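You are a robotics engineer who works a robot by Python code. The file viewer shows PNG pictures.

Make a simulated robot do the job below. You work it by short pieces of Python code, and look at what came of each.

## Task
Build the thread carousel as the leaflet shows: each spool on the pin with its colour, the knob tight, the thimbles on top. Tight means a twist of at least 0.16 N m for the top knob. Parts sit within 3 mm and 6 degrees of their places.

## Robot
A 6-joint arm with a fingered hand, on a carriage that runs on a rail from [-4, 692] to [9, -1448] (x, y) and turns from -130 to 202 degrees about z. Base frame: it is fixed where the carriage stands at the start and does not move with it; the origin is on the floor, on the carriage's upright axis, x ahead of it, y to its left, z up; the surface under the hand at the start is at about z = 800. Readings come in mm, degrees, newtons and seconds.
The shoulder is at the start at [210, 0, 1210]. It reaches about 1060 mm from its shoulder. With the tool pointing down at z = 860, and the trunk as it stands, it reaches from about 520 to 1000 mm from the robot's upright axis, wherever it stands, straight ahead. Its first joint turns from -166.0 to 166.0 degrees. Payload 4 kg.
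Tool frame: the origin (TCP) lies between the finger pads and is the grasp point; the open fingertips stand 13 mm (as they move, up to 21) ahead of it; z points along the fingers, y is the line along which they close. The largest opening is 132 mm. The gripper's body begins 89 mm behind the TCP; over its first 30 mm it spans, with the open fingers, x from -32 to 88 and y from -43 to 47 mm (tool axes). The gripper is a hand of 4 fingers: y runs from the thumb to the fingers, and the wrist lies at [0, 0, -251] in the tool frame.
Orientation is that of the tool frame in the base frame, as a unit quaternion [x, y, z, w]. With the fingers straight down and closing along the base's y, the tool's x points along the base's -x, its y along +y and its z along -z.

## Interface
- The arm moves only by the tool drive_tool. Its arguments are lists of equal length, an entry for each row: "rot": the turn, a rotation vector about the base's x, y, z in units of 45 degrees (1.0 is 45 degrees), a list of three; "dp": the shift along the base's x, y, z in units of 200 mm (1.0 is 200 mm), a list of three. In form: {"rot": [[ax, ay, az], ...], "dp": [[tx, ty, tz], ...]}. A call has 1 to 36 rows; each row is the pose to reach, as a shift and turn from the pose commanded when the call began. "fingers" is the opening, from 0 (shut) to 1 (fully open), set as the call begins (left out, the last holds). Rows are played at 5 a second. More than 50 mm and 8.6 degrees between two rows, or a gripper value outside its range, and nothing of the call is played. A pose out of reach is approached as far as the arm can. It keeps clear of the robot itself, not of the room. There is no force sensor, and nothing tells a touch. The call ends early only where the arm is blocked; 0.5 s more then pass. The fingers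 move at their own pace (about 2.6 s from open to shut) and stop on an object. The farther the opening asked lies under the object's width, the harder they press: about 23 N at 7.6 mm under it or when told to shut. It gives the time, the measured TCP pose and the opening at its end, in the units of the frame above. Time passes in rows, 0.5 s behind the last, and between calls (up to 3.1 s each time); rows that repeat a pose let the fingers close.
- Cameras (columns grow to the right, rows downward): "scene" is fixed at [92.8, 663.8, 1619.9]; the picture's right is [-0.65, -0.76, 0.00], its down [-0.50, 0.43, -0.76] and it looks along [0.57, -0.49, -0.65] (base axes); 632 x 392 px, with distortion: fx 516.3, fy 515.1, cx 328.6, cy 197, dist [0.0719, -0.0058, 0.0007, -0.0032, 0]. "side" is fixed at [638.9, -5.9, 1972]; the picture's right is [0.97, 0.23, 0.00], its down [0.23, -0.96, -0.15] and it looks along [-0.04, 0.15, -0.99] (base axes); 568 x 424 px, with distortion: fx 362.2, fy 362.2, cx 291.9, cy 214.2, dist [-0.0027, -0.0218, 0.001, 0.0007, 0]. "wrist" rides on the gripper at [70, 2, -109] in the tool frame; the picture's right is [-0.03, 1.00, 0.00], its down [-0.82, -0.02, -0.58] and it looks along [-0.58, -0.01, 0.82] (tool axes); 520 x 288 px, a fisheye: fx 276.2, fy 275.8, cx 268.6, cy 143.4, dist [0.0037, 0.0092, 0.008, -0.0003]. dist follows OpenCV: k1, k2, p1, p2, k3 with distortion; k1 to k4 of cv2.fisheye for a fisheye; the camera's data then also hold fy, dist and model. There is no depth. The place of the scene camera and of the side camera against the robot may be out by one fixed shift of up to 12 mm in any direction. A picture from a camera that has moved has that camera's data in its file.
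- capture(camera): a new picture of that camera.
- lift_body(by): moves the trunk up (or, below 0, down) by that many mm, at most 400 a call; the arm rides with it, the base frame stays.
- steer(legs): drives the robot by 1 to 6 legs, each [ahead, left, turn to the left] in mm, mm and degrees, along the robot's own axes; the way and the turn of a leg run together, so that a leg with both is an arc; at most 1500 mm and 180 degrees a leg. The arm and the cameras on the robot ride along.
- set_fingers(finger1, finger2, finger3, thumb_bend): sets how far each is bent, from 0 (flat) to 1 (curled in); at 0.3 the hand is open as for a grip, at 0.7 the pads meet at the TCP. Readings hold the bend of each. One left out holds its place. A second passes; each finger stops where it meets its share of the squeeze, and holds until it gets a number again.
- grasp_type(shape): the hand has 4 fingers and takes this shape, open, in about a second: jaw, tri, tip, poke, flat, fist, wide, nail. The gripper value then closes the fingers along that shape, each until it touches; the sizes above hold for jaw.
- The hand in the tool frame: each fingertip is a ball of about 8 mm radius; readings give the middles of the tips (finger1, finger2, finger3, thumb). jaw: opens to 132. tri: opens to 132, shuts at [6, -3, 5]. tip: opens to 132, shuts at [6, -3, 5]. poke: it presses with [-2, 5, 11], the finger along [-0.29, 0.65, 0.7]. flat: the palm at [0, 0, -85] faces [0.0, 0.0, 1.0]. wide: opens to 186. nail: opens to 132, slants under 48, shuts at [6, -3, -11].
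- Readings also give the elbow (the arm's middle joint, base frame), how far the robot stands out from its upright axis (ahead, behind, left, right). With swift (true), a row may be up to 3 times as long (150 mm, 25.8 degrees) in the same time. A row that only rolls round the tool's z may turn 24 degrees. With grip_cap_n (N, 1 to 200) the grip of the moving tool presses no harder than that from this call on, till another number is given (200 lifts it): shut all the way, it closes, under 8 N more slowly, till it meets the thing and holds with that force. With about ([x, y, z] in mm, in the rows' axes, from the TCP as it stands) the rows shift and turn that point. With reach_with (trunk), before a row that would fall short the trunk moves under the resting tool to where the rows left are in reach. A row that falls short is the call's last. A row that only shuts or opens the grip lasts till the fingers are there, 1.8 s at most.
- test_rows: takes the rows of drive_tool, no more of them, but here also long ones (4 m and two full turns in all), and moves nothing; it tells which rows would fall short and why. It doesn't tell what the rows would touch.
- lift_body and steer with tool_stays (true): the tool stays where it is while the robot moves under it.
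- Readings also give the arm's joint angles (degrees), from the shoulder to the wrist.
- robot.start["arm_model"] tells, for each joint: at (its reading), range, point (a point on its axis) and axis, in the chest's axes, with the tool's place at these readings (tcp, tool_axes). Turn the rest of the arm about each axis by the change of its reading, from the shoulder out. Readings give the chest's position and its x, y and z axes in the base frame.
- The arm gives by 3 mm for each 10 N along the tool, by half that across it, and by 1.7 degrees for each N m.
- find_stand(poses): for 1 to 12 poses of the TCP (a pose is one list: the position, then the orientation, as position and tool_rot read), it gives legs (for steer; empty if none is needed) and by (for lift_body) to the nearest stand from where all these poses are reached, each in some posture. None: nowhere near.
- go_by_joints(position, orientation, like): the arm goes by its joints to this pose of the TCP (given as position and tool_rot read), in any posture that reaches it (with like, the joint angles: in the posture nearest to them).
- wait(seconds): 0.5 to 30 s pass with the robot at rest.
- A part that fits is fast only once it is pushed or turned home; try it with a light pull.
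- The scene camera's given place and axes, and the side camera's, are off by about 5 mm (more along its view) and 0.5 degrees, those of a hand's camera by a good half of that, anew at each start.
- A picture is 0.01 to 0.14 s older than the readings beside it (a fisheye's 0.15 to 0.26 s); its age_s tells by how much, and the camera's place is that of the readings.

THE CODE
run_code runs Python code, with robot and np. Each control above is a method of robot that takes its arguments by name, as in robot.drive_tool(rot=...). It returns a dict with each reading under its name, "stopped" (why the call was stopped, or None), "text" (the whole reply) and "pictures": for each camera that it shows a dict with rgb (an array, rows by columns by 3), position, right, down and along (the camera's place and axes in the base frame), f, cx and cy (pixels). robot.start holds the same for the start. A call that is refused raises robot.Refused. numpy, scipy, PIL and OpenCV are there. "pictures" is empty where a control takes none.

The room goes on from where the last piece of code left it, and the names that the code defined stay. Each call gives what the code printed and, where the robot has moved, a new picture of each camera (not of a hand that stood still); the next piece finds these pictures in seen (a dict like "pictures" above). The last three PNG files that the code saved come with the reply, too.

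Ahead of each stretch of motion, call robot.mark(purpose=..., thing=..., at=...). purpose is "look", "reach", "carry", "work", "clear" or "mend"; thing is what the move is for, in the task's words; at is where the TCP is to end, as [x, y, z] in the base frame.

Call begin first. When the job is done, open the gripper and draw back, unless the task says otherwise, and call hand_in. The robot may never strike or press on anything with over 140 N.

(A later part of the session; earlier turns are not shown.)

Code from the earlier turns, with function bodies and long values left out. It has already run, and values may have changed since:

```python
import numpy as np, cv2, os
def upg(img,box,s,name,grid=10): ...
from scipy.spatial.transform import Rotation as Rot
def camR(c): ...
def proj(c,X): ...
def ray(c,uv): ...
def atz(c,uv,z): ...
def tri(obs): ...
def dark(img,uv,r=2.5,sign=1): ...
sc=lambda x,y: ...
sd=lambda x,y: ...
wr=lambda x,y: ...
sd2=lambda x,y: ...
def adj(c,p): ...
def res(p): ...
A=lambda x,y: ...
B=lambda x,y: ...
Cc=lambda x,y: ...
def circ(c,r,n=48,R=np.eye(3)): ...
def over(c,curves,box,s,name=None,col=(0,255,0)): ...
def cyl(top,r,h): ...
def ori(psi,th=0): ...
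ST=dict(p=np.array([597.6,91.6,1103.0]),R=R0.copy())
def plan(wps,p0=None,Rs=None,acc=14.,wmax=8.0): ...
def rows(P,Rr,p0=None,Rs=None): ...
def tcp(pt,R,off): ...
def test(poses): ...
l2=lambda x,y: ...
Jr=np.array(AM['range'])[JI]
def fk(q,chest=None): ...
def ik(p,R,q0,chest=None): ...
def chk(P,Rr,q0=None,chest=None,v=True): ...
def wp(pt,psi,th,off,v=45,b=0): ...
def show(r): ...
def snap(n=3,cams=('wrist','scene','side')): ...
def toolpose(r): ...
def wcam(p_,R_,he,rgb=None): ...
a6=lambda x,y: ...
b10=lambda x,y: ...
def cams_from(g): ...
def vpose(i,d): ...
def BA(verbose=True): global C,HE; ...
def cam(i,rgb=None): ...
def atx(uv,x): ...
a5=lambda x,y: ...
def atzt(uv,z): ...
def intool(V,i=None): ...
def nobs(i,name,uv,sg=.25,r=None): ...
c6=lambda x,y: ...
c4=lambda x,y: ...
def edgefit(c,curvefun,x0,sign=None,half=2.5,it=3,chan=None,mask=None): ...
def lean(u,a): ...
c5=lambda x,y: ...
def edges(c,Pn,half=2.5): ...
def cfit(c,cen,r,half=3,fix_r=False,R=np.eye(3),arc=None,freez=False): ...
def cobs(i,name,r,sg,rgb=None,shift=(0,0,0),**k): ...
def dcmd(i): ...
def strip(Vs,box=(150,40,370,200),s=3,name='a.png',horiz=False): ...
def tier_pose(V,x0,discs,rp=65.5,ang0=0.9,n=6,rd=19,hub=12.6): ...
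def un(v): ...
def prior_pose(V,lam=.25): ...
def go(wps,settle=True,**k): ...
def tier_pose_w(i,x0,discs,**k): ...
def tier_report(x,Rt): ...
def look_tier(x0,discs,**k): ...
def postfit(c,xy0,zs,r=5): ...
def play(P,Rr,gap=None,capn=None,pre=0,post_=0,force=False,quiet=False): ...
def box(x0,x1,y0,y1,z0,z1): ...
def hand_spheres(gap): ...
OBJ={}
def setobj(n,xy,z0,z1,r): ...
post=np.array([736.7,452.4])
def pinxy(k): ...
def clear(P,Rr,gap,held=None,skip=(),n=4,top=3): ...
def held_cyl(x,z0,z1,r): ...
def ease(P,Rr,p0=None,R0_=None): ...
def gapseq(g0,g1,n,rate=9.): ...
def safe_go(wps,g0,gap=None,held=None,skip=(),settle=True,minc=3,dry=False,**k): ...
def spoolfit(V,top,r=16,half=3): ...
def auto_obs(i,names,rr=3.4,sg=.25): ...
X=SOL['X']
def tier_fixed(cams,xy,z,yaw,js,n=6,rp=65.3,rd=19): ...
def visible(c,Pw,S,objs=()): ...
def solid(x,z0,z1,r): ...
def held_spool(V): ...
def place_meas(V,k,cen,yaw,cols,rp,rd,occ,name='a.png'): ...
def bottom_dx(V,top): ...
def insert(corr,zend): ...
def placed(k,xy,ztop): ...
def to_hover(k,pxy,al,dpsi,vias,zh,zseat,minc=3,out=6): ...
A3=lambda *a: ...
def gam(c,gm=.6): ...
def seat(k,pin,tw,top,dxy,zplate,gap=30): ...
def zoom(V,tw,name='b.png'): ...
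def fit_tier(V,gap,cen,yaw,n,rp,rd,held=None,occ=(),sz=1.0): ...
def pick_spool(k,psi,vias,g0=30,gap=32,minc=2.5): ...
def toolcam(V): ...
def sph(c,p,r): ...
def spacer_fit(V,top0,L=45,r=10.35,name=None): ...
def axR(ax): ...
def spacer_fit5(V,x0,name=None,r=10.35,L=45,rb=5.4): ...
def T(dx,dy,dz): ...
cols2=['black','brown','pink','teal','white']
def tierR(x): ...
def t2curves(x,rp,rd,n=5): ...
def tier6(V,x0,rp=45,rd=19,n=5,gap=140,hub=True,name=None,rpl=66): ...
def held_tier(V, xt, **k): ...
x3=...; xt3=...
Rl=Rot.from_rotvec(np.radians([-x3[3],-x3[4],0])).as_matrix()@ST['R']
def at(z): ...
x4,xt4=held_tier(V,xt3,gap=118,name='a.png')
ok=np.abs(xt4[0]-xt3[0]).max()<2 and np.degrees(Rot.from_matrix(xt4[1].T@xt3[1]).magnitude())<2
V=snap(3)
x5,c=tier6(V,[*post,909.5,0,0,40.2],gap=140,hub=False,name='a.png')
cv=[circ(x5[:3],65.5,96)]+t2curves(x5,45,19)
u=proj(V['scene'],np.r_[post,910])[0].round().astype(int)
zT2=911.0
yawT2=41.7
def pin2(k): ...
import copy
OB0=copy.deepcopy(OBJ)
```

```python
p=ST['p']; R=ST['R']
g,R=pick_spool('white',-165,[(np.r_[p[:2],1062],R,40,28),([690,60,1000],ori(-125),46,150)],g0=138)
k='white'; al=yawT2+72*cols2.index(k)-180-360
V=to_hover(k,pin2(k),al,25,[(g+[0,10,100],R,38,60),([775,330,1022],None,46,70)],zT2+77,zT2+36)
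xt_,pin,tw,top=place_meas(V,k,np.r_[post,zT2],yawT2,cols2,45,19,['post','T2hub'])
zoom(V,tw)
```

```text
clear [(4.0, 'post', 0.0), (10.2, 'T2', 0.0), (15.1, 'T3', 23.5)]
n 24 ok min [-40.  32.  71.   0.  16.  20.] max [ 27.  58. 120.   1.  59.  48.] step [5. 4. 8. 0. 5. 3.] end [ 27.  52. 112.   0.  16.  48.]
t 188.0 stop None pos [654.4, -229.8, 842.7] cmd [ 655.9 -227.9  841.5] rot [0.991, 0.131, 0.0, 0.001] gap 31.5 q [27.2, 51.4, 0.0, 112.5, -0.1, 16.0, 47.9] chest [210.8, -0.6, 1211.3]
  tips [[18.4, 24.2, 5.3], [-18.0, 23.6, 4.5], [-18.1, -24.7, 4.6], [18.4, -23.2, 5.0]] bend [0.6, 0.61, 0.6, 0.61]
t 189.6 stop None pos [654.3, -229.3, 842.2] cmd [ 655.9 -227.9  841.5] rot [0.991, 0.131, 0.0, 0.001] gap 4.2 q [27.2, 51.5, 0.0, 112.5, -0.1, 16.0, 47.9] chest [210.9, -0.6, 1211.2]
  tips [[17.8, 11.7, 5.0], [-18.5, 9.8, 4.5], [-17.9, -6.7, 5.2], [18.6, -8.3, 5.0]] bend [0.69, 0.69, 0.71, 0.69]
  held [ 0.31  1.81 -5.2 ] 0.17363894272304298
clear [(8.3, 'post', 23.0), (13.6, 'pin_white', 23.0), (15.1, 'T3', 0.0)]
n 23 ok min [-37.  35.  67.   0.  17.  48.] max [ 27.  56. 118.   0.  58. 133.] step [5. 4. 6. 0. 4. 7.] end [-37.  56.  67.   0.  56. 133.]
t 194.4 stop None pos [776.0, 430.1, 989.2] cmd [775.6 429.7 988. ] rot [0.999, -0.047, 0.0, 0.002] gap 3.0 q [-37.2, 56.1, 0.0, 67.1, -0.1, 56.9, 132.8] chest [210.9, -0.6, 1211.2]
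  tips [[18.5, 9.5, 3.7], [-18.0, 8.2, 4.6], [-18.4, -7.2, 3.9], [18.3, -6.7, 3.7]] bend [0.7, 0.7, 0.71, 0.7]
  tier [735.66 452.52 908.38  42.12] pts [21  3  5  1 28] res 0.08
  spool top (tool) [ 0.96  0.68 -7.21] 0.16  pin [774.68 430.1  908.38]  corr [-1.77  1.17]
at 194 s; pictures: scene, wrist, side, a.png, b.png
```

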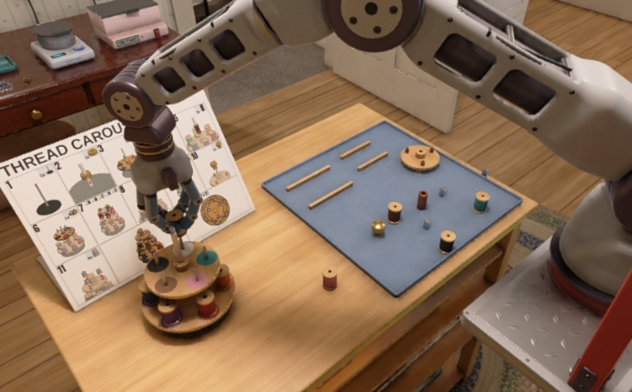

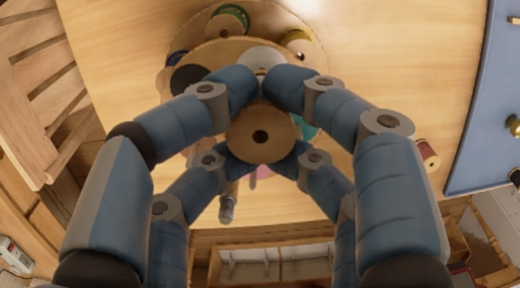

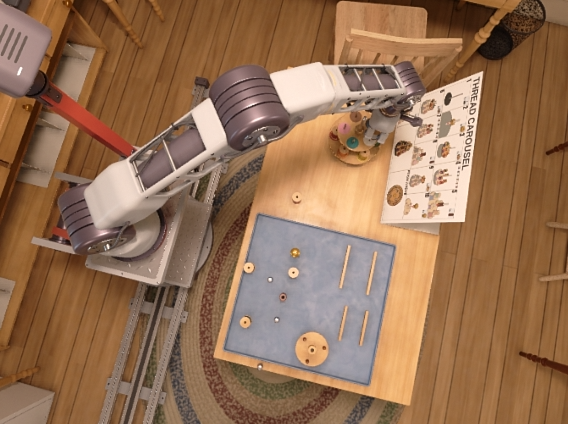

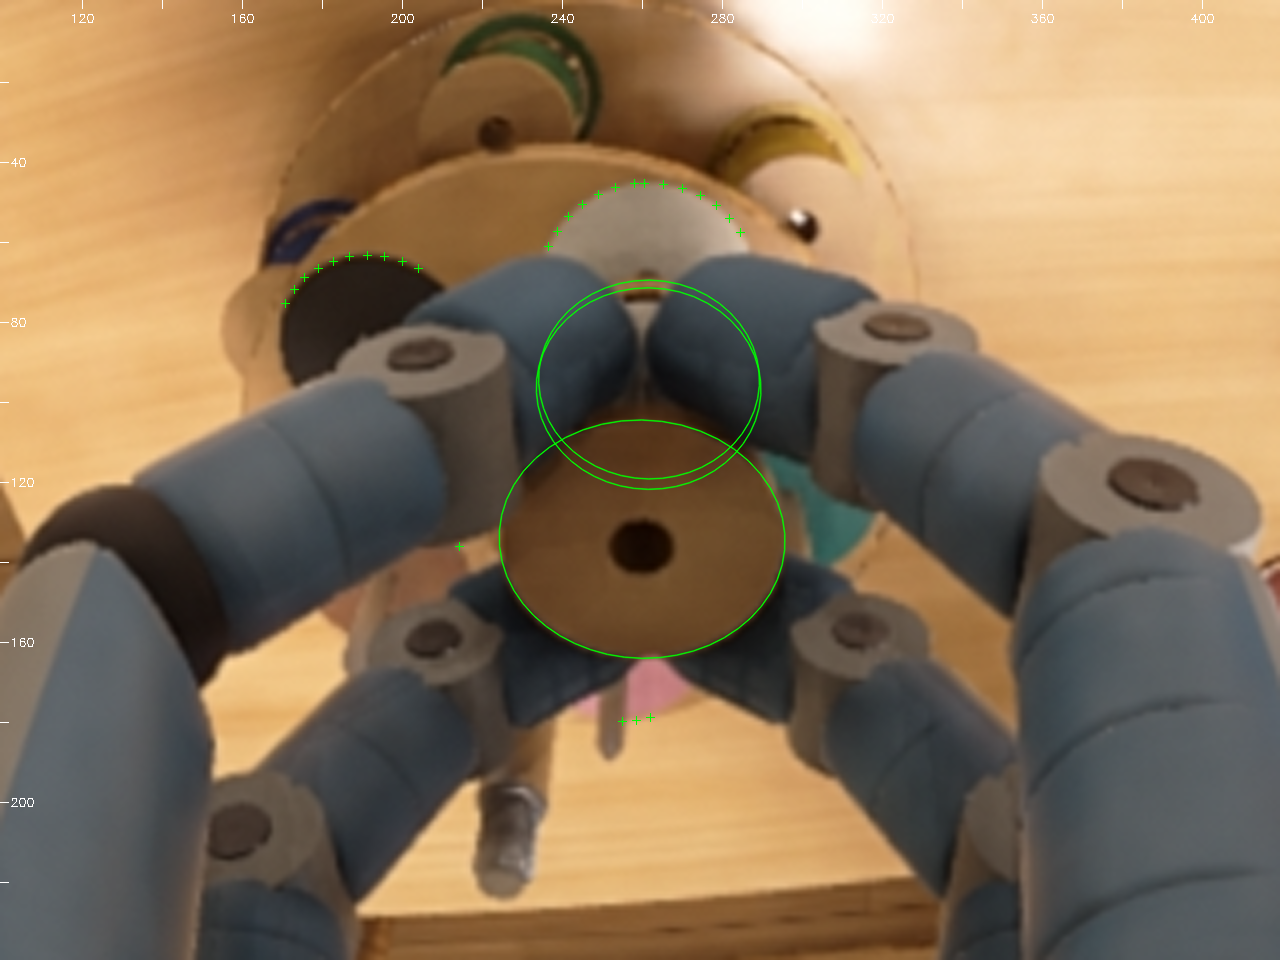

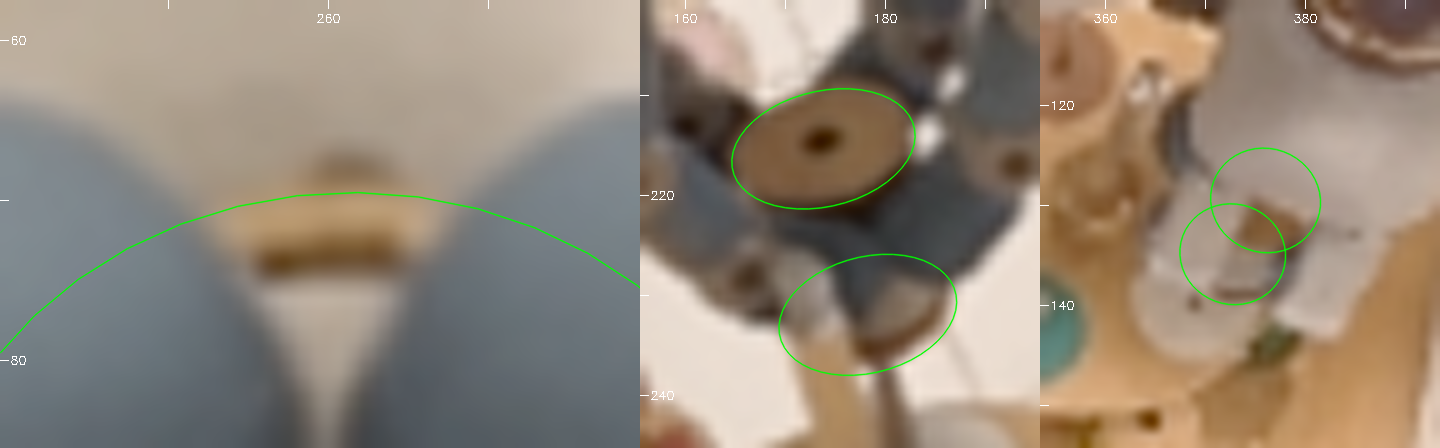

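```python
seat('white',pin,tw,top,(0.2,-0.2),910.3,gap=25)
setobj('white',pin2('white'),zT2,zT2+42,15.6)
p=ST['p']; R=ST['R']
g,R=pick_spool('black',-120,[(np.r_[p[:2],1000],R,30,22),([760,330,1000],ori(-172),46,60),([560,20,900],ori(-125),46,60)],g0=25)
k='black'; al=yawT2+72*cols2.index(k)-180
V=to_hover(k,pin2(k),al,31,[(g+[6,4,42],R,26,25),([640,200,990],ori(-112),46,90),([775,440,1072],None,44,40)],zT2+77,zT2+36)
xt_,pin,tw,top=place_meas(V,k,np.r_[post,zT2-1],yawT2,cols2,45,19,['post','T2hub','white'])
zoom(V,tw)
```

```text
n 6 ok min [-37.  56.  68.   0.  53. 133.] max [-37.  59.  68.   0.  56. 133.] step [0. 1. 1. 0. 1. 0.] end [-37.  59.  68.   0.  53. 133.]
t 195.9 stop None pos [773.7, 429.8, 946.3] cmd [773.6 430.7 945.3] rot [0.999, -0.047, 0.0, 0.001] gap 2.9 q [-37.4, 59.2, 0.0, 68.0, -0.1, 52.9, 132.9] chest [210.9, -0.6, 1211.2]
  tips [[18.5, 9.5, 3.7], [-18.0, 8.2, 4.6], [-18.4, -7.2, 3.9], [18.3, -6.7, 3.7]] bend [0.7, 0.7, 0.71, 0.7]
  seated top [ 0.82  0.68 -7.1 ] 0.18250621994718583
t 197.0 stop None pos [773.7, 430.2, 946.2] cmd [773.6 430.7 945.3] rot [0.999, -0.047, 0.0, 0.001] gap 26.0 q [-37.4, 59.2, 0.0, 67.9, -0.1, 52.9, 132.9] chest [210.9, -0.6, 1211.2]
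  tips [[17.5, 20.8, 4.9], [-18.2, 20.6, 5.2], [-17.8, -21.2, 4.5], [18.2, -21.2, 5.0]] bend [0.62, 0.62, 0.62, 0.62]
  released top [774.03 429.13 952.56] 0.14558953390139479
clear [(0.2, 'white', 0.0), (2.4, 'post', 3.2), (6.0, 'T2hub', 0.0)]
Traceback (most recent call last):
  File "code91", line 4, in <module>
    g,R=pick_spool('black',-120,[(np.r_[p[:2],1000],R,30,22),([760,330,1000],ori(-172),46,60),([560,20,900],ori(-125),46,60)],g0=25)
        ~~~~~~~~~~^^^^^^^^^^^^^^^^^^^^^^^^^^^^^^^^^^^^^^^^^^^^^^^^^^^^^^^^^^^^^^^^^^^^^^^^^^^^^^^^^^^^^^^^^^^^^^^^^^^^^^^^^^^^^^^^^^
  File "code60", line 5, in pick_spool
    safe_go(vias+[(g+[0,0,55],R,45,35),(g,R,20,0)],g0,gap=gap,skip=(k,),settle=False,minc=minc)
    ~~~~~~~^^^^^^^^^^^^^^^^^^^^^^^^^^^^^^^^^^^^^^^^^^^^^^^^^^^^^^^^^^^^^^^^^^^^^^^^^^^^^^^^^^^^
  File "code46", line 13, in safe_go
    if cl[0][0]<minc: raise RuntimeError('too close')
                      ^^^^^^^^^^^^^^^^^^^^^^^^^^^^^^^
RuntimeError: too close
at 197 s; pictures: scene, wrist, side, r.png
```

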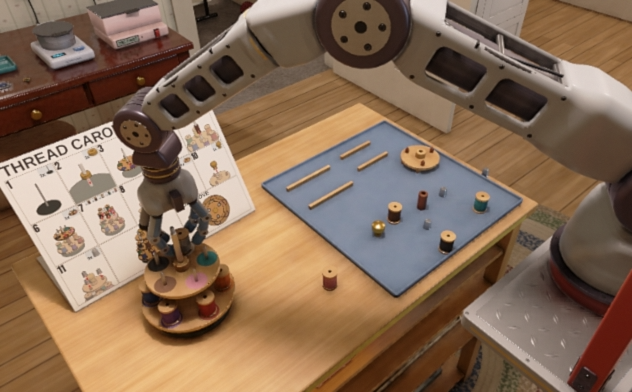

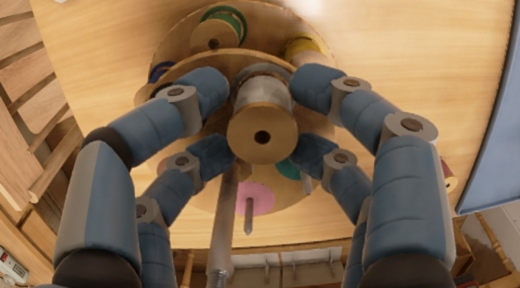

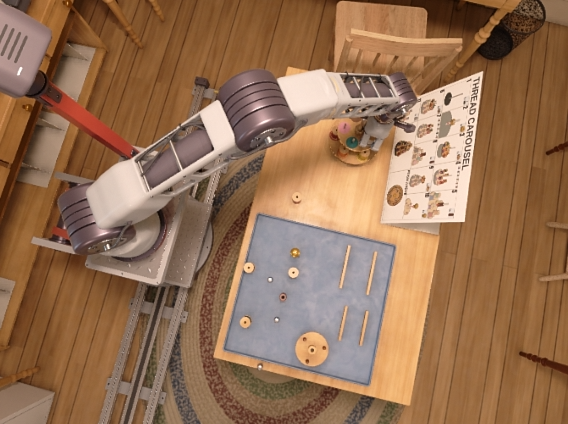

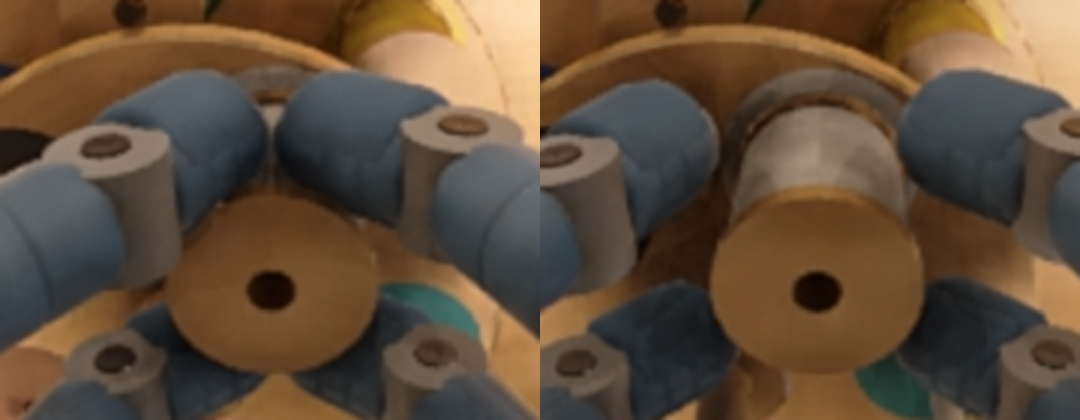

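```python
setobj('white',[774.0,429.6],zT2,zT2+42,15.6)
p=ST['p']; R=ST['R']
g,R=pick_spool('black',-120,[(np.r_[p[:2],995],R,30,22),([795,340,1000],R,46,50),([560,20,900],ori(-125),46,60)],g0=26,minc=1.5)
setobj('white',pin2('white'),zT2,zT2+42,15.6)
k='black'; al=yawT2+72*cols2.index(k)-180
V=to_hover(k,pin2(k),al,31,[(g+[6,4,42],R,26,25),([640,200,990],ori(-112),46,90),([780,440,1072],None,44,40)],zT2+77,zT2+36)
xt_,pin,tw,top=place_meas(V,k,np.r_[post,zT2-1],yawT2,cols2,45,19,['post','T2hub','white'])
zoom(V,tw)
```

```text
clear [(1.4, 'white', 0.0), (6.1, 'T2hub', 0.0), (6.4, 'post', 0.0)]
Traceback (most recent call last):
  File "code92", line 3, in <module>
    g,R=pick_spool('black',-120,[(np.r_[p[:2],995],R,30,22),([795,340,1000],R,46,50),([560,20,900],ori(-125),46,60)],g0=26,minc=1.5)
        ~~~~~~~~~~^^^^^^^^^^^^^^^^^^^^^^^^^^^^^^^^^^^^^^^^^^^^^^^^^^^^^^^^^^^^^^^^^^^^^^^^^^^^^^^^^^^^^^^^^^^^^^^^^^^^^^^^^^^^^^^^^^
  File "code60", line 5, in pick_spool
    safe_go(vias+[(g+[0,0,55],R,45,35),(g,R,20,0)],g0,gap=gap,skip=(k,),settle=False,minc=minc)
    ~~~~~~~^^^^^^^^^^^^^^^^^^^^^^^^^^^^^^^^^^^^^^^^^^^^^^^^^^^^^^^^^^^^^^^^^^^^^^^^^^^^^^^^^^^^
  File "code46", line 13, in safe_go
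    if cl[0][0]<minc: raise RuntimeError('too close')
                      ^^^^^^^^^^^^^^^^^^^^^^^^^^^^^^^
RuntimeError: too close
at 197 s; pictures: none, as the robot has not moved
```

```python
g,R=pick_spool('black',-120,[(np.r_[p[:2],995],R,30,22),([795,340,1000],R,46,50),([560,20,900],ori(-125),46,60)],g0=26,minc=1.0)
setobj('white',pin2('white'),zT2,zT2+42,15.6)
k='black'; al=yawT2+72*cols2.index(k)-180
V=to_hover(k,pin2(k),al,31,[(g+[6,4,42],R,26,25),([640,200,990],ori(-112),46,90),([780,440,1072],None,44,40)],zT2+77,zT2+36)
xt_,pin,tw,top=place_meas(V,k,np.r_[post,zT2-1],yawT2,cols2,45,19,['post','T2hub','white'])
zoom(V,tw)
```

```text
clear [(1.4, 'white', 0.0), (6.1, 'T2hub', 0.0), (6.4, 'post', 0.0)]
n 19 BAD min [-37.  36.  68.  -0. -12.  24.] max [  6.  59. 146.   0.  56. 133.] step [ 5.  3.  9.  0.  6. 11.] end [  6.  47. 145.  -0. -12.  24.]
n 19 BAD min [-37.  36.  68.  -0. -12.  24.] max [  6.  59. 146.   0.  56. 133.] step [ 5.  3.  9.  0.  6. 11.] end [  6.  47. 145.  -0. -12.  24.]
Traceback (most recent call last):
  File "code93", line 1, in <module>
    g,R=pick_spool('black',-120,[(np.r_[p[:2],995],R,30,22),([795,340,1000],R,46,50),([560,20,900],ori(-125),46,60)],g0=26,minc=1.0)
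        ~~~~~~~~~~^^^^^^^^^^^^^^^^^^^^^^^^^^^^^^^^^^^^^^^^^^^^^^^^^^^^^^^^^^^^^^^^^^^^^^^^^^^^^^^^^^^^^^^^^^^^^^^^^^^^^^^^^^^^^^^^^^
  File "code60", line 5, in pick_spool
    safe_go(vias+[(g+[0,0,55],R,45,35),(g,R,20,0)],g0,gap=gap,skip=(k,),settle=False,minc=minc)
    ~~~~~~~^^^^^^^^^^^^^^^^^^^^^^^^^^^^^^^^^^^^^^^^^^^^^^^^^^^^^^^^^^^^^^^^^^^^^^^^^^^^^^^^^^^^
  File "code46", line 14, in safe_go
    return play(P,Rr,gap=gap,**k)
  File "code43", line 7, in play
    if bad and not force: chk(P,Rr); raise RuntimeError('joint range')
                                     ^^^^^^^^^^^^^^^^^^^^^^^^^^^^^^^^^
RuntimeError: joint range
at 197 s; pictures: none, as the robot has not moved
```

```python
print(Jr)
g=X['black']-[0,0,5.6]
for d in ([0,0,0],[0,0,15],[0,0,25],[0,0,35],[4,0,35],[10,0,45],[20,5,55],[40,20,70]):
    q,e=ik(g+d,ori(-120),np.array([6,47,145,0,-12,24.]),None); print(d,q.round(1),round(e,2))
```

```text
[[-164.  164.]
 [ -84.  118.]
 [   2.  147.]
 [-164.  164.]
 [-115.  115.]
 [-172.  172.]]
[0, 0, 0] [  6.2  47.2 145.   -0.  -12.2  23.8] 0.0
[0, 0, 15] [  6.2  44.4 145.8  -0.  -10.2  23.8] 0.0
[0, 0, 25] [  6.2  42.6 146.3  -0.   -8.8  23.8] 0.0
[0, 0, 35] [  6.2  40.7 146.7  -0.   -7.4  23.8] 0.0
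[4, 0, 35] [  6.1  40.6 146.1  -0.   -6.8  23.9] 0.0
[10, 0, 45] [  6.   38.8 145.6  -0.   -4.4  24.1] 0.0
[20, 5, 55] [  4.9  37.  144.5  -0.   -1.5  25.2] 0.0
[40, 20, 70] [  2.   34.8 141.9   0.    3.4  27.9] 0.0
at 197 s; pictures: none, as the robot has not moved
```

```python
print([j['range'] for j in robot.start['arm_model']['joints']] if 'joints' in robot.start['arm_model'] else robot.start['arm_model'])
def pick_spool2(k,psi,vias,g0,gap=32,minc=1.0,force=False,dry=False):
    R=ori(psi); g=X[k]-[0,0,5.6]
    wps=vias+[(g,R,18,0)]
    if dry:
        safe_go(wps,g0,gap=gap,skip=(k,),settle=False,dry=True); P,Rr=plan(wps); print(clear(P,Rr,gap,skip=[o for o in OBJ if o!=k],top=1)); print(robot.test_rows(**rows(P,Rr))['text']); return
    robot.mark(purpose='reach',thing=k+' spool',at=g.round().tolist())
    safe_go(wps,g0,gap=gap,skip=(k,),settle=False,minc=minc,force=force)
    play([g],[R],gap=0,capn=4,quiet=True)
    V=snap(2,('wrist',)); a=cfit(toolcam(V),[-.3,0,-5.5],15.55,half=3.5,freez=True); top,e=a[0],a[2]; print('  held',top,e)
    if e>.35 or np.abs(top[:2]).max()>3: raise RuntimeError('check grip')
    return g,R
setobj('black',X['black'],805,847.1,15.6)
vi=[(np.r_[p[:2],995],R,30,22),([795,340,1000],R,46,50),(g+[50,45,68],ori(-122),46,50),(g+[3,1,30],ori(-120),26,14)]
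pick_spool2('black',-120,vi,26,dry=True)
```

```text
{'at': [-13.28, 11.8, 0.0, 128.3, -0.01, 39.89, -76.72], 'range': [[-164.0, 164.0], [-84.0, 118.0], [0.0, 0.0], [2.0, 147.0], [-164.0, 164.0], [-115.0, 115.0], [-172.0, 172.0]], 'point': [[0.0, 0.0, -162.5], [0.0, 0.0, 0.0], [25.3, 6.0, 124.5], [122.6, 28.9, 406.8], [227.6, 53.7, 340.2], [387.2, 91.4, 144.0], [387.2, 91.4, 74.0]], 'axis': [[0.0, 0.0, -1.0], [-0.2297, 0.9733, 0.0], [0.0, 0.0, 0.0], [-0.2297, 0.9733, 0.0], [0.6242, 0.1473, -0.7672], [-0.2298, 0.9732, -0.0001], [0.0001, -0.0001, -1.0]], 'slides': [False, False, False, False, False, False, False], 'tcp': [387.2, 91.4, -107.3], 'tool_axes': [[-1.0, -0.0001, -0.0001], [-0.0001, 1.0, -0.0001], [0.0001, -0.0001, -1.0]]}
clear [(1.4, 'white', 0.0), (6.1, 'T2hub', 0.0), (6.4, 'post', 0.0)]
n 19 ok min [-37.  35.  68.  -0. -12.  24.] max [  6.  59. 146.   0.  56. 133.] step [ 5.  3.  9.  0.  6. 11.] end [  6.  47. 145.  -0. -12.  24.]
[(3.5, 'black', 16.8)]
every row is in reach
fingertips at the last pose, as now bent (base frame): [[534.0, -27.0, 837.0], [516.0, -58.0, 837.0], [479.0, -37.0, 837.0], [497.0, -6.0, 837.0]]
at 197 s; pictures: scene, wrist, side
```

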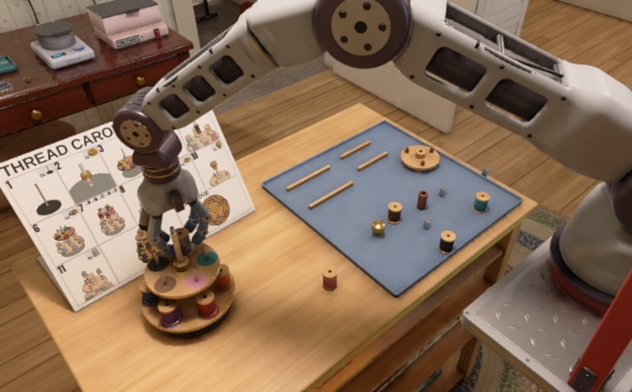

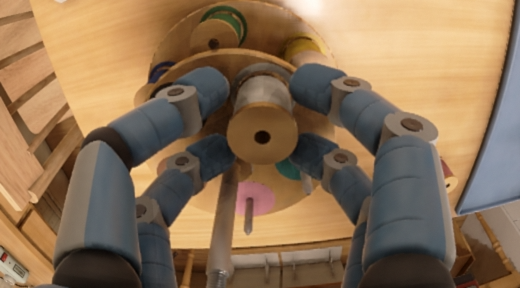

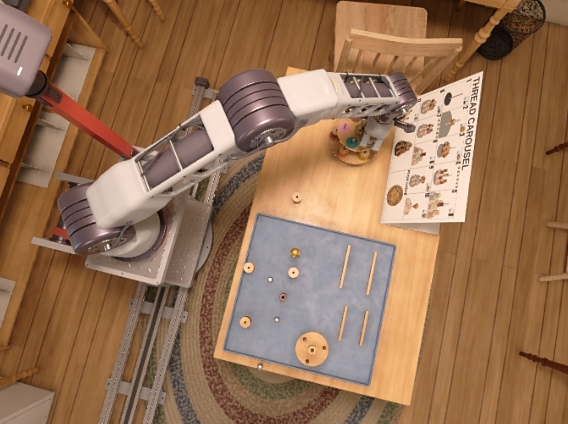

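```python
vi=[(np.r_[p[:2],995],R,30,22),([795,340,1000],R,46,50),(g+[36,30,62],ori(-120),46,36),(g+[2,1,33],ori(-120),20,10)]
g,R=pick_spool2('black',-120,vi,26,gap=35,force=True)
setobj('white',pin2('white'),zT2,zT2+42,15.6)
k='black'; al=yawT2+72*cols2.index(k)-180
V=to_hover(k,pin2(k),al,31,[(g+[8,4,30],R,22,18),([640,200,990],ori(-112),46,90),([780,440,1072],None,44,40)],zT2+77,zT2+36)
xt_,pin,tw,top=place_meas(V,k,np.r_[post,zT2-1],yawT2,cols2,45,19,['post','T2hub','white'])
zoom(V,tw)
```

```text
clear [(1.4, 'white', 0.0), (6.1, 'T2hub', 0.0), (6.4, 'post', 0.0)]
n 20 BAD min [-37.  35.  68.  -0. -12.  24.] max [  6.  59. 146.   0.  56. 133.] step [ 4.  3.  9.  0.  6. 11.] end [  6.  47. 145.  -0. -12.  24.]
t 201.5 stop None pos [505.4, -33.2, 841.6] cmd [506.8 -32.  841.5] rot [0.866, 0.5, 0.0, 0.0] gap 35.3 q [6.3, 47.3, 0.0, 145.1, 0.3, -12.6, 23.4] chest [211.0, -0.7, 1211.2]
  tips [[17.9, 25.8, 4.9], [-17.7, 25.6, 5.3], [-17.5, -26.4, 5.2], [17.8, -26.0, 5.0]] bend [0.59, 0.59, 0.59, 0.59]
t 203.1 stop None pos [505.3, -33.1, 841.7] cmd [506.8 -32.  841.5] rot [0.866, 0.5, 0.0, 0.0] gap 4.7 q [6.3, 47.3, 0.0, 145.1, 0.3, -12.5, 23.4] chest [211.0, -0.6, 1211.2]
  tips [[17.8, 10.8, 5.5], [-18.5, 11.4, 4.8], [-18.2, -11.5, 3.8], [17.8, -10.5, 5.1]] bend [0.68, 0.68, 0.68, 0.68]
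  held [-0.15  0.49 -5.71] 0.11617060703114807
clear [(5.9, 'post', 21.0), (13.6, 'pin_black', 21.0), (22.0, 'white', 21.0)]
n 21 ok min [-41.  32.  56.  -0. -11.  24.] max [  6.  61. 145.   0.  65.  58.] step [ 6.  5. 10.  0.  6.  5.] end [-41.  61.  58.   0.  62.  58.]
t 207.5 stop None pos [770.4, 482.2, 988.6] cmd [770.3 482.3 988. ] rot [0.806, 0.591, 0.002, 0.001] gap 7.1 q [-40.8, 60.6, 0.0, 57.7, -0.2, 61.5, 58.3] chest [210.9, -0.6, 1211.2]
  tips [[17.8, 10.8, 5.5], [-18.5, 11.4, 4.8], [-17.6, -9.7, 5.3], [18.8, -9.9, 4.5]] bend [0.68, 0.69, 0.69, 0.68]
  tier [735.17 452.34 909.31  39.87] pts [26 30  3  0  0] res 0.1
  spool top (tool) [-0.31  0.7  -6.54] 0.16  pin [769.7  481.19 909.31]  corr [-1.18 -0.64]
at 208 s; pictures: scene, wrist, side, a.png, b.png
```

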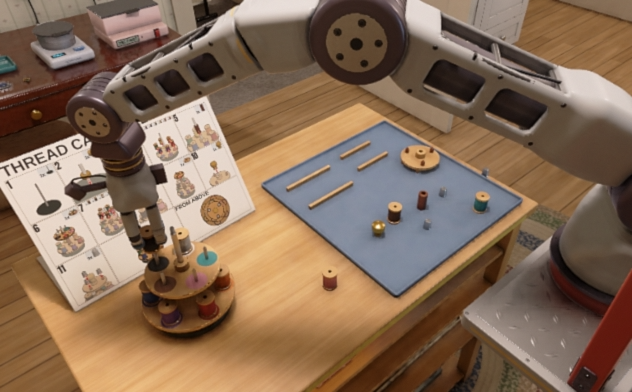

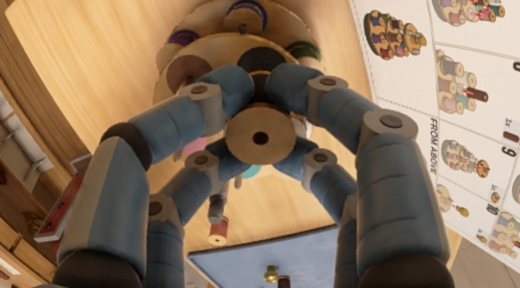

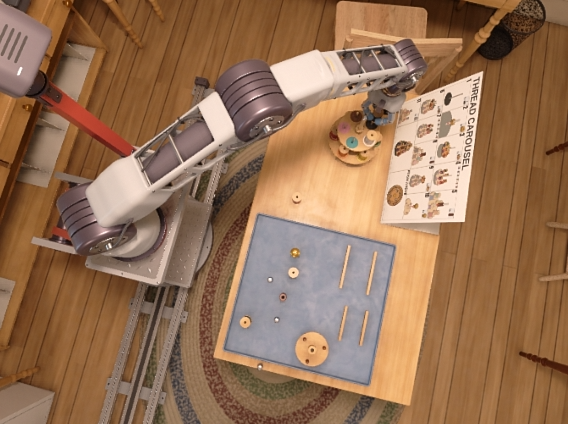

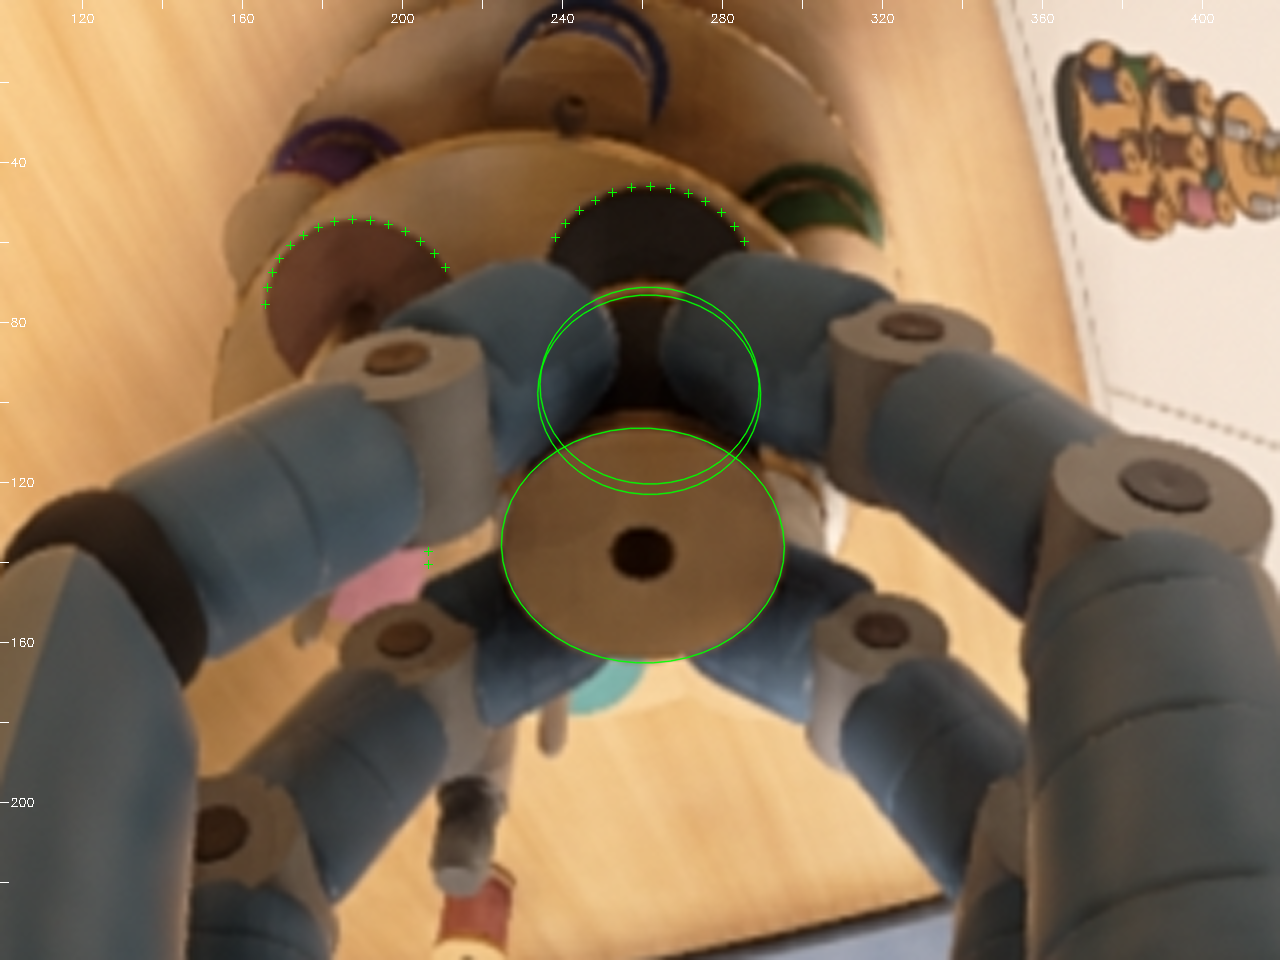

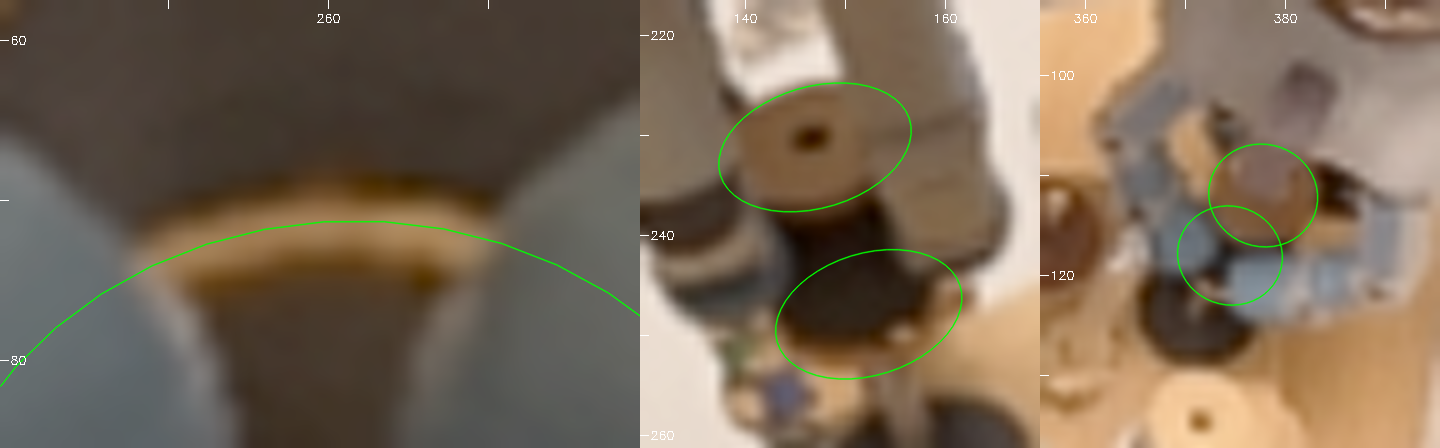

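```python
seat('black',pin,tw,top,(0.9,-0.2),910.5,gap=26)
yawT2=float(xt_[3])
for kk in ('brown','pink','teal'): setobj('pin_'+kk,pin2(kk),zT2,zT2+33,2.6)
setobj('white',pin2('white'),zT2,zT2+42,15.6)
p=ST['p']; R=ST['R']; setobj('black',p[:2],zT2,zT2+42,15.6)
setobj('brown',X['brown'],805,847.1,15.6)
g=X['brown']-[0,0,5.6]
vi=[(np.r_[p[:2],1052],R,36,22),([745,330,1035],ori(-100),46,60),(g+[0,0,55],ori(-78),45,35)]
g,R=pick_spool2('brown',-78,vi,26,gap=33)
setobj('black',pin2('black'),zT2,zT2+42,15.6)
k='brown'; al=yawT2+72*cols2.index(k)-180
V=to_hover(k,pin2(k),al,31,[(g+[0,6,100],R,36,60),([655,420,1040],None,46,60)],zT2+77,zT2+36)
xt_,pin,tw,top=place_meas(V,k,np.r_[post,zT2-1],yawT2,cols2,45,19,['post','T2hub','white','black'])
zoom(V,tw)
```

```text
n 6 ok min [-41.  61.  58.   0.  58.  58.] max [-41.  64.  59.   0.  61.  58.] step [0. 1. 1. 0. 1. 0.] end [-41.  64.  59.   0.  58.  58.]
t 209.1 stop None pos [769.3, 481.6, 946.8] cmd [769.  480.8 946.2] rot [0.806, 0.591, 0.003, 0.0] gap 7.2 q [-40.8, 63.4, 0.0, 58.8, -0.2, 57.7, 58.4] chest [210.9, -0.6, 1211.2]
  tips [[17.8, 10.8, 5.5], [-18.5, 11.4, 4.8], [-17.6, -9.7, 5.3], [18.8, -9.9, 4.5]] bend [0.68, 0.69, 0.69, 0.68]
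  seated top [-0.24  0.75 -6.61] 0.176382287575767
t 210.5 stop None pos [769.2, 481.7, 946.4] cmd [769.  480.8 946.2] rot [0.806, 0.591, 0.002, 0.001] gap 27.4 q [-40.8, 63.4, 0.0, 58.8, -0.2, 57.6, 58.4] chest [210.9, -0.6, 1211.2]
  tips [[18.0, 20.9, 5.6], [-18.1, 21.0, 5.3], [-18.2, -20.9, 4.9], [18.8, -19.4, 5.2]] bend [0.62, 0.62, 0.62, 0.62]
  released top [769.65 480.81 952.95] 0.16503321278910266
clear [(2.6, 'black', 1.0), (3.8, 'post', 3.2), (5.1, 'white', 0.0)]
n 20 ok min [-41.  37.  58.   0.   7. -14.] max [  2.  63. 125.   0.  66.  58.] step [ 5.  5. 10.  0.  5.  7.] end [  2.  49. 124.   0.   7. -14.]
t 214.9 stop None pos [640.9, -14.2, 841.0] cmd [643.4 -13.7 841.5] rot [0.629, 0.777, 0.002, -0.002] gap 31.9 q [2.1, 48.7, 0.0, 124.1, 2.3, 7.3, -16.3] chest [210.9, -0.6, 1211.2]
  tips [[17.9, 24.6, 5.1], [-17.8, 24.4, 5.4], [-18.1, -23.5, 4.8], [18.5, -24.2, 6.3]] bend [0.6, 0.6, 0.6, 0.61]
t 216.5 stop None pos [640.4, -14.6, 840.2] cmd [643.4 -13.7 841.5] rot [0.629, 0.777, 0.002, -0.002] gap 1.0 q [2.1, 48.6, 0.0, 124.2, 2.2, 7.3, -16.2] chest [210.9, -0.6, 1211.2]
  tips [[18.5, 9.5, 5.4], [-17.5, 15.5, 6.4], [-18.4, -9.6, 6.1], [19.2, -6.3, 4.7]] bend [0.69, 0.65, 0.68, 0.7]
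  held [-0.68  1.15 -6.47] 0.13739140404717298
clear [(5.9, 'post', 20.0), (13.6, 'pin_brown', 20.0), (18.9, 'knob', 0.5)]
n 20 ok min [-44.  32.  67.   0.   8. -14.] max [  2.  56. 126.   0.  58.  -7.] step [6. 5. 7. 2. 4. 2.] end [-44.  56.  67.   0.  56.  -9.]
t 220.7 stop None pos [719.5, 492.9, 987.6] cmd [719.9 494.2 988. ] rot [0.319, 0.948, -0.001, 0.001] gap 0.1 q [-44.1, 56.1, 0.0, 67.6, -0.1, 56.3, -8.6] chest [211.0, -0.6, 1211.2]
  tips [[18.3, 8.0, 5.2], [-17.5, 12.6, 3.8], [-17.7, -8.5, 4.4], [18.6, -4.0, 5.4]] bend [0.7, 0.68, 0.7, 0.7]
  tier [735.41 451.74 910.22  41.05] pts [ 0 28 30  2  0] res 0.15
  spool top (tool) [ 0.34  2.19 -8.2 ] 0.2  pin [717.79 493.15 910.22]  corr [-3.2  -2.97]
at 221 s; pictures: scene, wrist, side, r.png, a.png, b.png
```

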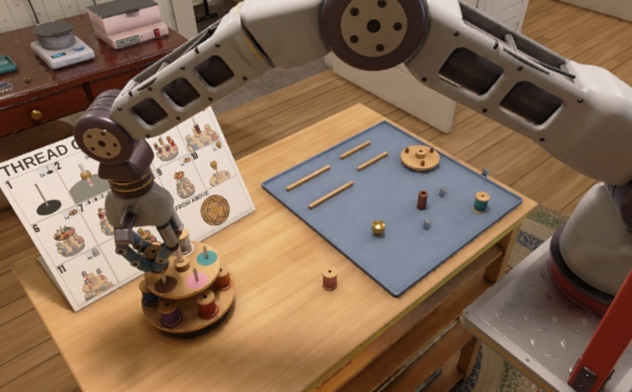

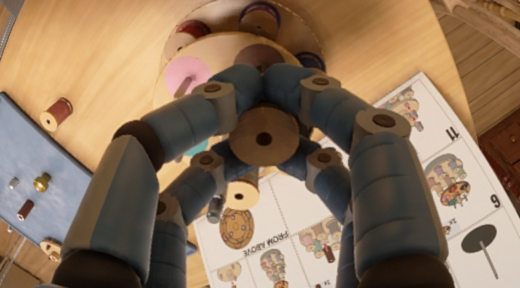

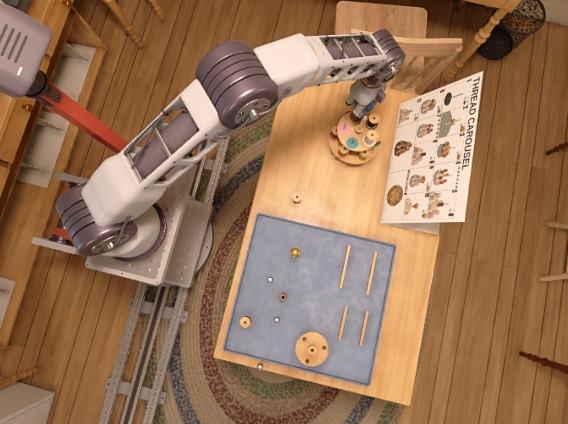

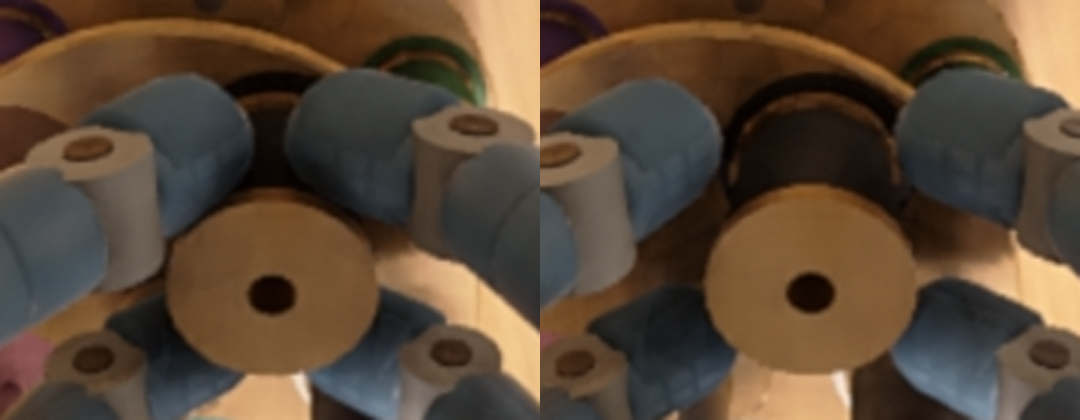

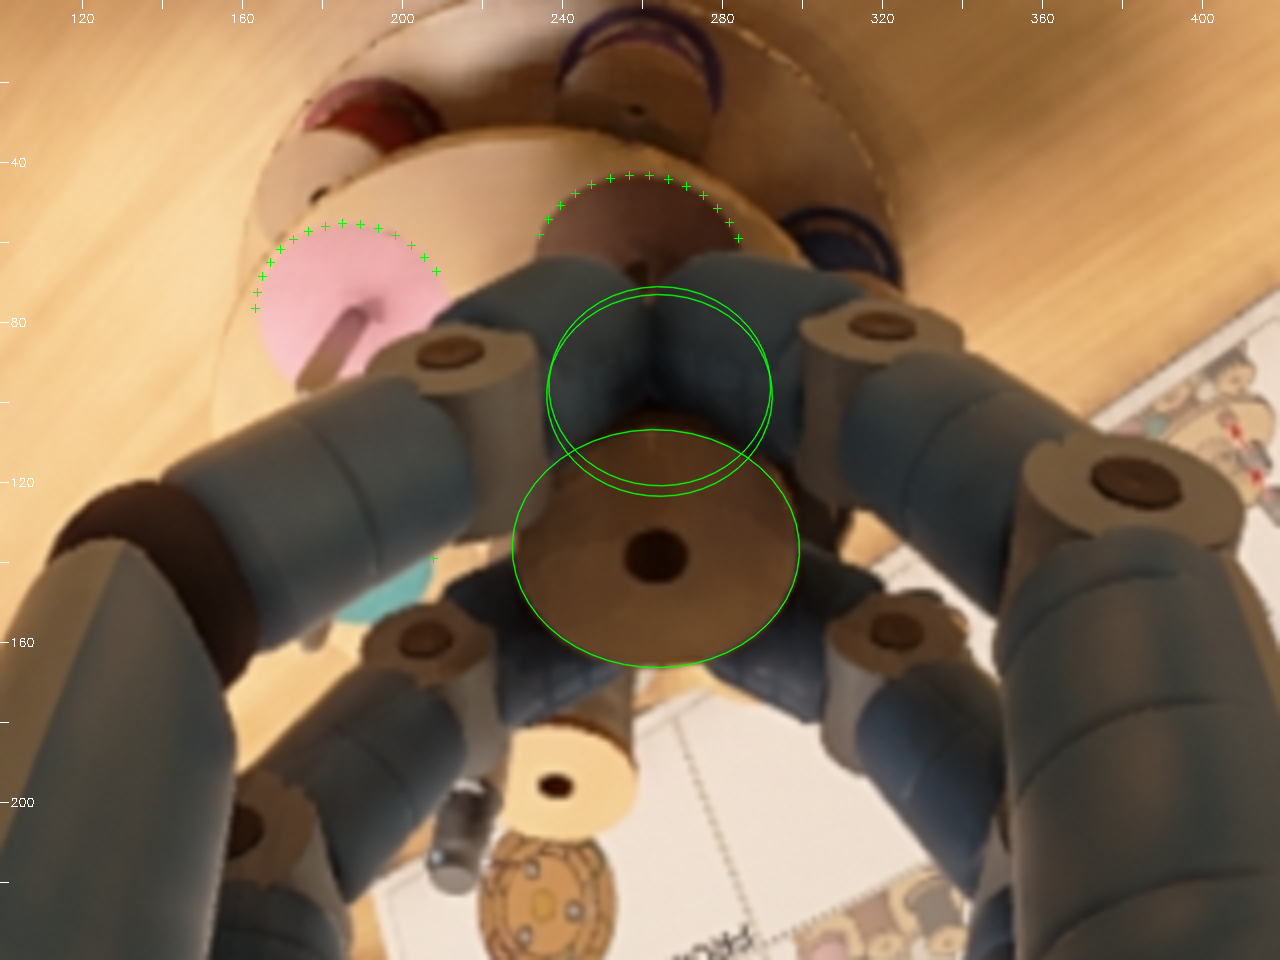

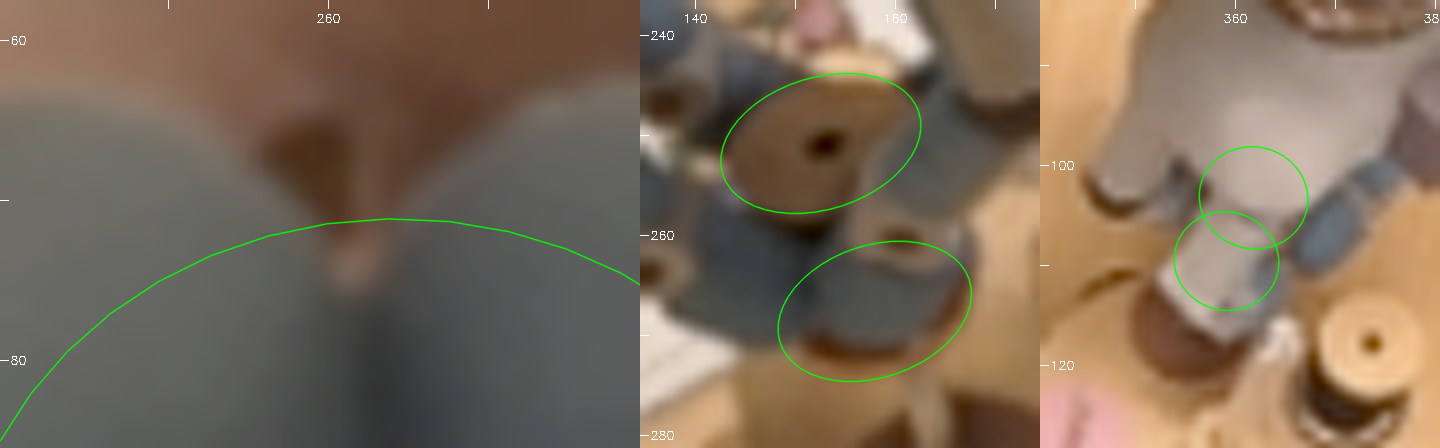

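```python
seat('brown',pin,tw,top,(-0.7,0),910.7,gap=27)
yawT2=float(xt_[3])
for kk in ('pink','teal'): setobj('pin_'+kk,pin2(kk),zT2,zT2+33,2.6)
for kk in ('white','black'): setobj(kk,pin2(kk),zT2,zT2+42,15.6)
p=ST['p']; R=ST['R']; setobj('brown',p[:2],zT2,zT2+42,15.6)
setobj('pink',X['pink'],800,841.6,15.6)
g=X['pink']-[0,0,5.6]
vi=[(np.r_[p[:2],996],R,30,20),([655,470,1000],ori(-28),40,30),(g+[0,0,55],ori(10),45,35)]
g,R=pick_spool2('pink',10,vi,27,gap=33)
setobj('brown',pin2('brown'),zT2,zT2+42,15.6)
k='pink'; al=yawT2+72*cols2.index(k)-180
V=to_hover(k,pin2(k),al,31,[(g+[0,6,80],R,36,50),([655,395,1024],None,44,40)],zT2+77,zT2+36)
xt_,pin,tw,top=place_meas(V,k,np.r_[post,zT2-1],yawT2,cols2,45,19,['post','T2hub','white','black','brown'])
zoom(V,tw)
```

```text
n 6 ok min [-44.  56.  68.   0.  52.  -9.] max [-44.  59.  69.   0.  56.  -9.] step [0. 1. 1. 0. 1. 0.] end [-44.  59.  69.   0.  52.  -9.]
t 222.4 stop None pos [714.7, 490.3, 946.5] cmd [716.2 491.6 944.7] rot [0.319, 0.948, 0.0, 0.001] gap 0.1 q [-44.2, 58.8, 0.0, 69.1, -0.1, 52.0, -8.5] chest [210.9, -0.6, 1211.2]
  tips [[18.3, 8.0, 5.2], [-17.5, 12.6, 3.8], [-17.7, -8.5, 4.4], [18.6, -4.0, 5.4]] bend [0.7, 0.68, 0.7, 0.7]
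  seated top [ 0.21  2.14 -8.16] 0.15367229063740911
t 223.4 stop None pos [714.9, 490.3, 946.3] cmd [716.2 491.6 944.7] rot [0.319, 0.948, 0.0, 0.001] gap 28.0 q [-44.2, 58.8, 0.0, 69.0, -0.1, 52.1, -8.5] chest [210.9, -0.6, 1211.2]
  tips [[17.7, 21.8, 4.6], [-18.0, 21.8, 4.4], [-18.1, -22.5, 4.6], [18.0, -21.9, 5.2]] bend [0.62, 0.62, 0.62, 0.61]
  released top [716.83 492.2  952.85] 0.1811046388252311
clear [(2.9, 'brown', 0.0), (6.2, 'black', 1.0), (6.3, 'T2hub', 0.0)]
n 14 ok min [-46.  41.  69.   0.   9. -71.] max [-29.  58. 123.   0.  55.  -9.] step [ 3.  5. 10.  0.  6.  9.] end [-29.  50. 122.   0.   9. -71.]
t 226.7 stop None pos [598.5, 217.9, 836.6] cmd [598.7 219.1 835.9] rot [-0.086, 0.996, 0.0, -0.002] gap 32.5 q [-29.3, 49.8, 0.0, 121.4, 0.5, 8.9, -71.0] chest [211.0, -0.6, 1211.2]
  tips [[18.9, 24.7, 4.6], [-18.6, 25.1, 4.5], [-18.6, -25.0, 4.9], [17.4, -24.3, 4.8]] bend [0.6, 0.6, 0.6, 0.6]
t 228.3 stop None pos [598.3, 217.8, 836.8] cmd [598.7 219.1 835.9] rot [-0.086, 0.996, 0.0, -0.002] gap 4.3 q [-29.3, 49.7, 0.0, 121.4, 0.4, 8.9, -71.0] chest [210.9, -0.6, 1211.2]
  tips [[17.6, 11.2, 4.9], [-18.0, 10.4, 4.7], [-18.6, -10.3, 5.5], [19.1, -9.3, 4.7]] bend [0.68, 0.68, 0.69, 0.69]
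  held [-0.19  0.8  -3.81] 0.15259678531385984
clear [(5.9, 'post', 14.0), (13.6, 'pin_pink', 14.0), (22.0, 'brown', 14.0)]
n 14 ok min [-43.  38.  82.   0.   9. -84.] max [-30.  49. 123.   0.  50. -70.] step [3. 4. 6. 0. 6. 3.] end [-43.  49.  82.   0.  49. -83.]
t 231.4 stop None pos [692.0, 448.9, 987.5] cmd [691.9 448.4 988. ] rot [-0.307, 0.952, 0.001, -0.002] gap 3.3 q [-42.9, 49.5, 0.0, 81.4, 0.3, 49.2, -83.0] chest [211.0, -0.6, 1211.2]
  tips [[17.9, 9.2, 4.0], [-18.0, 10.4, 4.7], [-18.6, -10.3, 5.5], [18.2, -8.2, 5.1]] bend [0.7, 0.68, 0.69, 0.7]
  tier [737.37 450.97 912.46  41.04] pts [ 0  0 27 30  3] res 0.16
  spool top (tool) [-1.59 -0.87 -3.49] 0.18  pin [692.54 447.02 912.46]  corr [-1.12 -1.65]
at 231 s; pictures: scene, wrist, side, r.png, a.png, b.png
```

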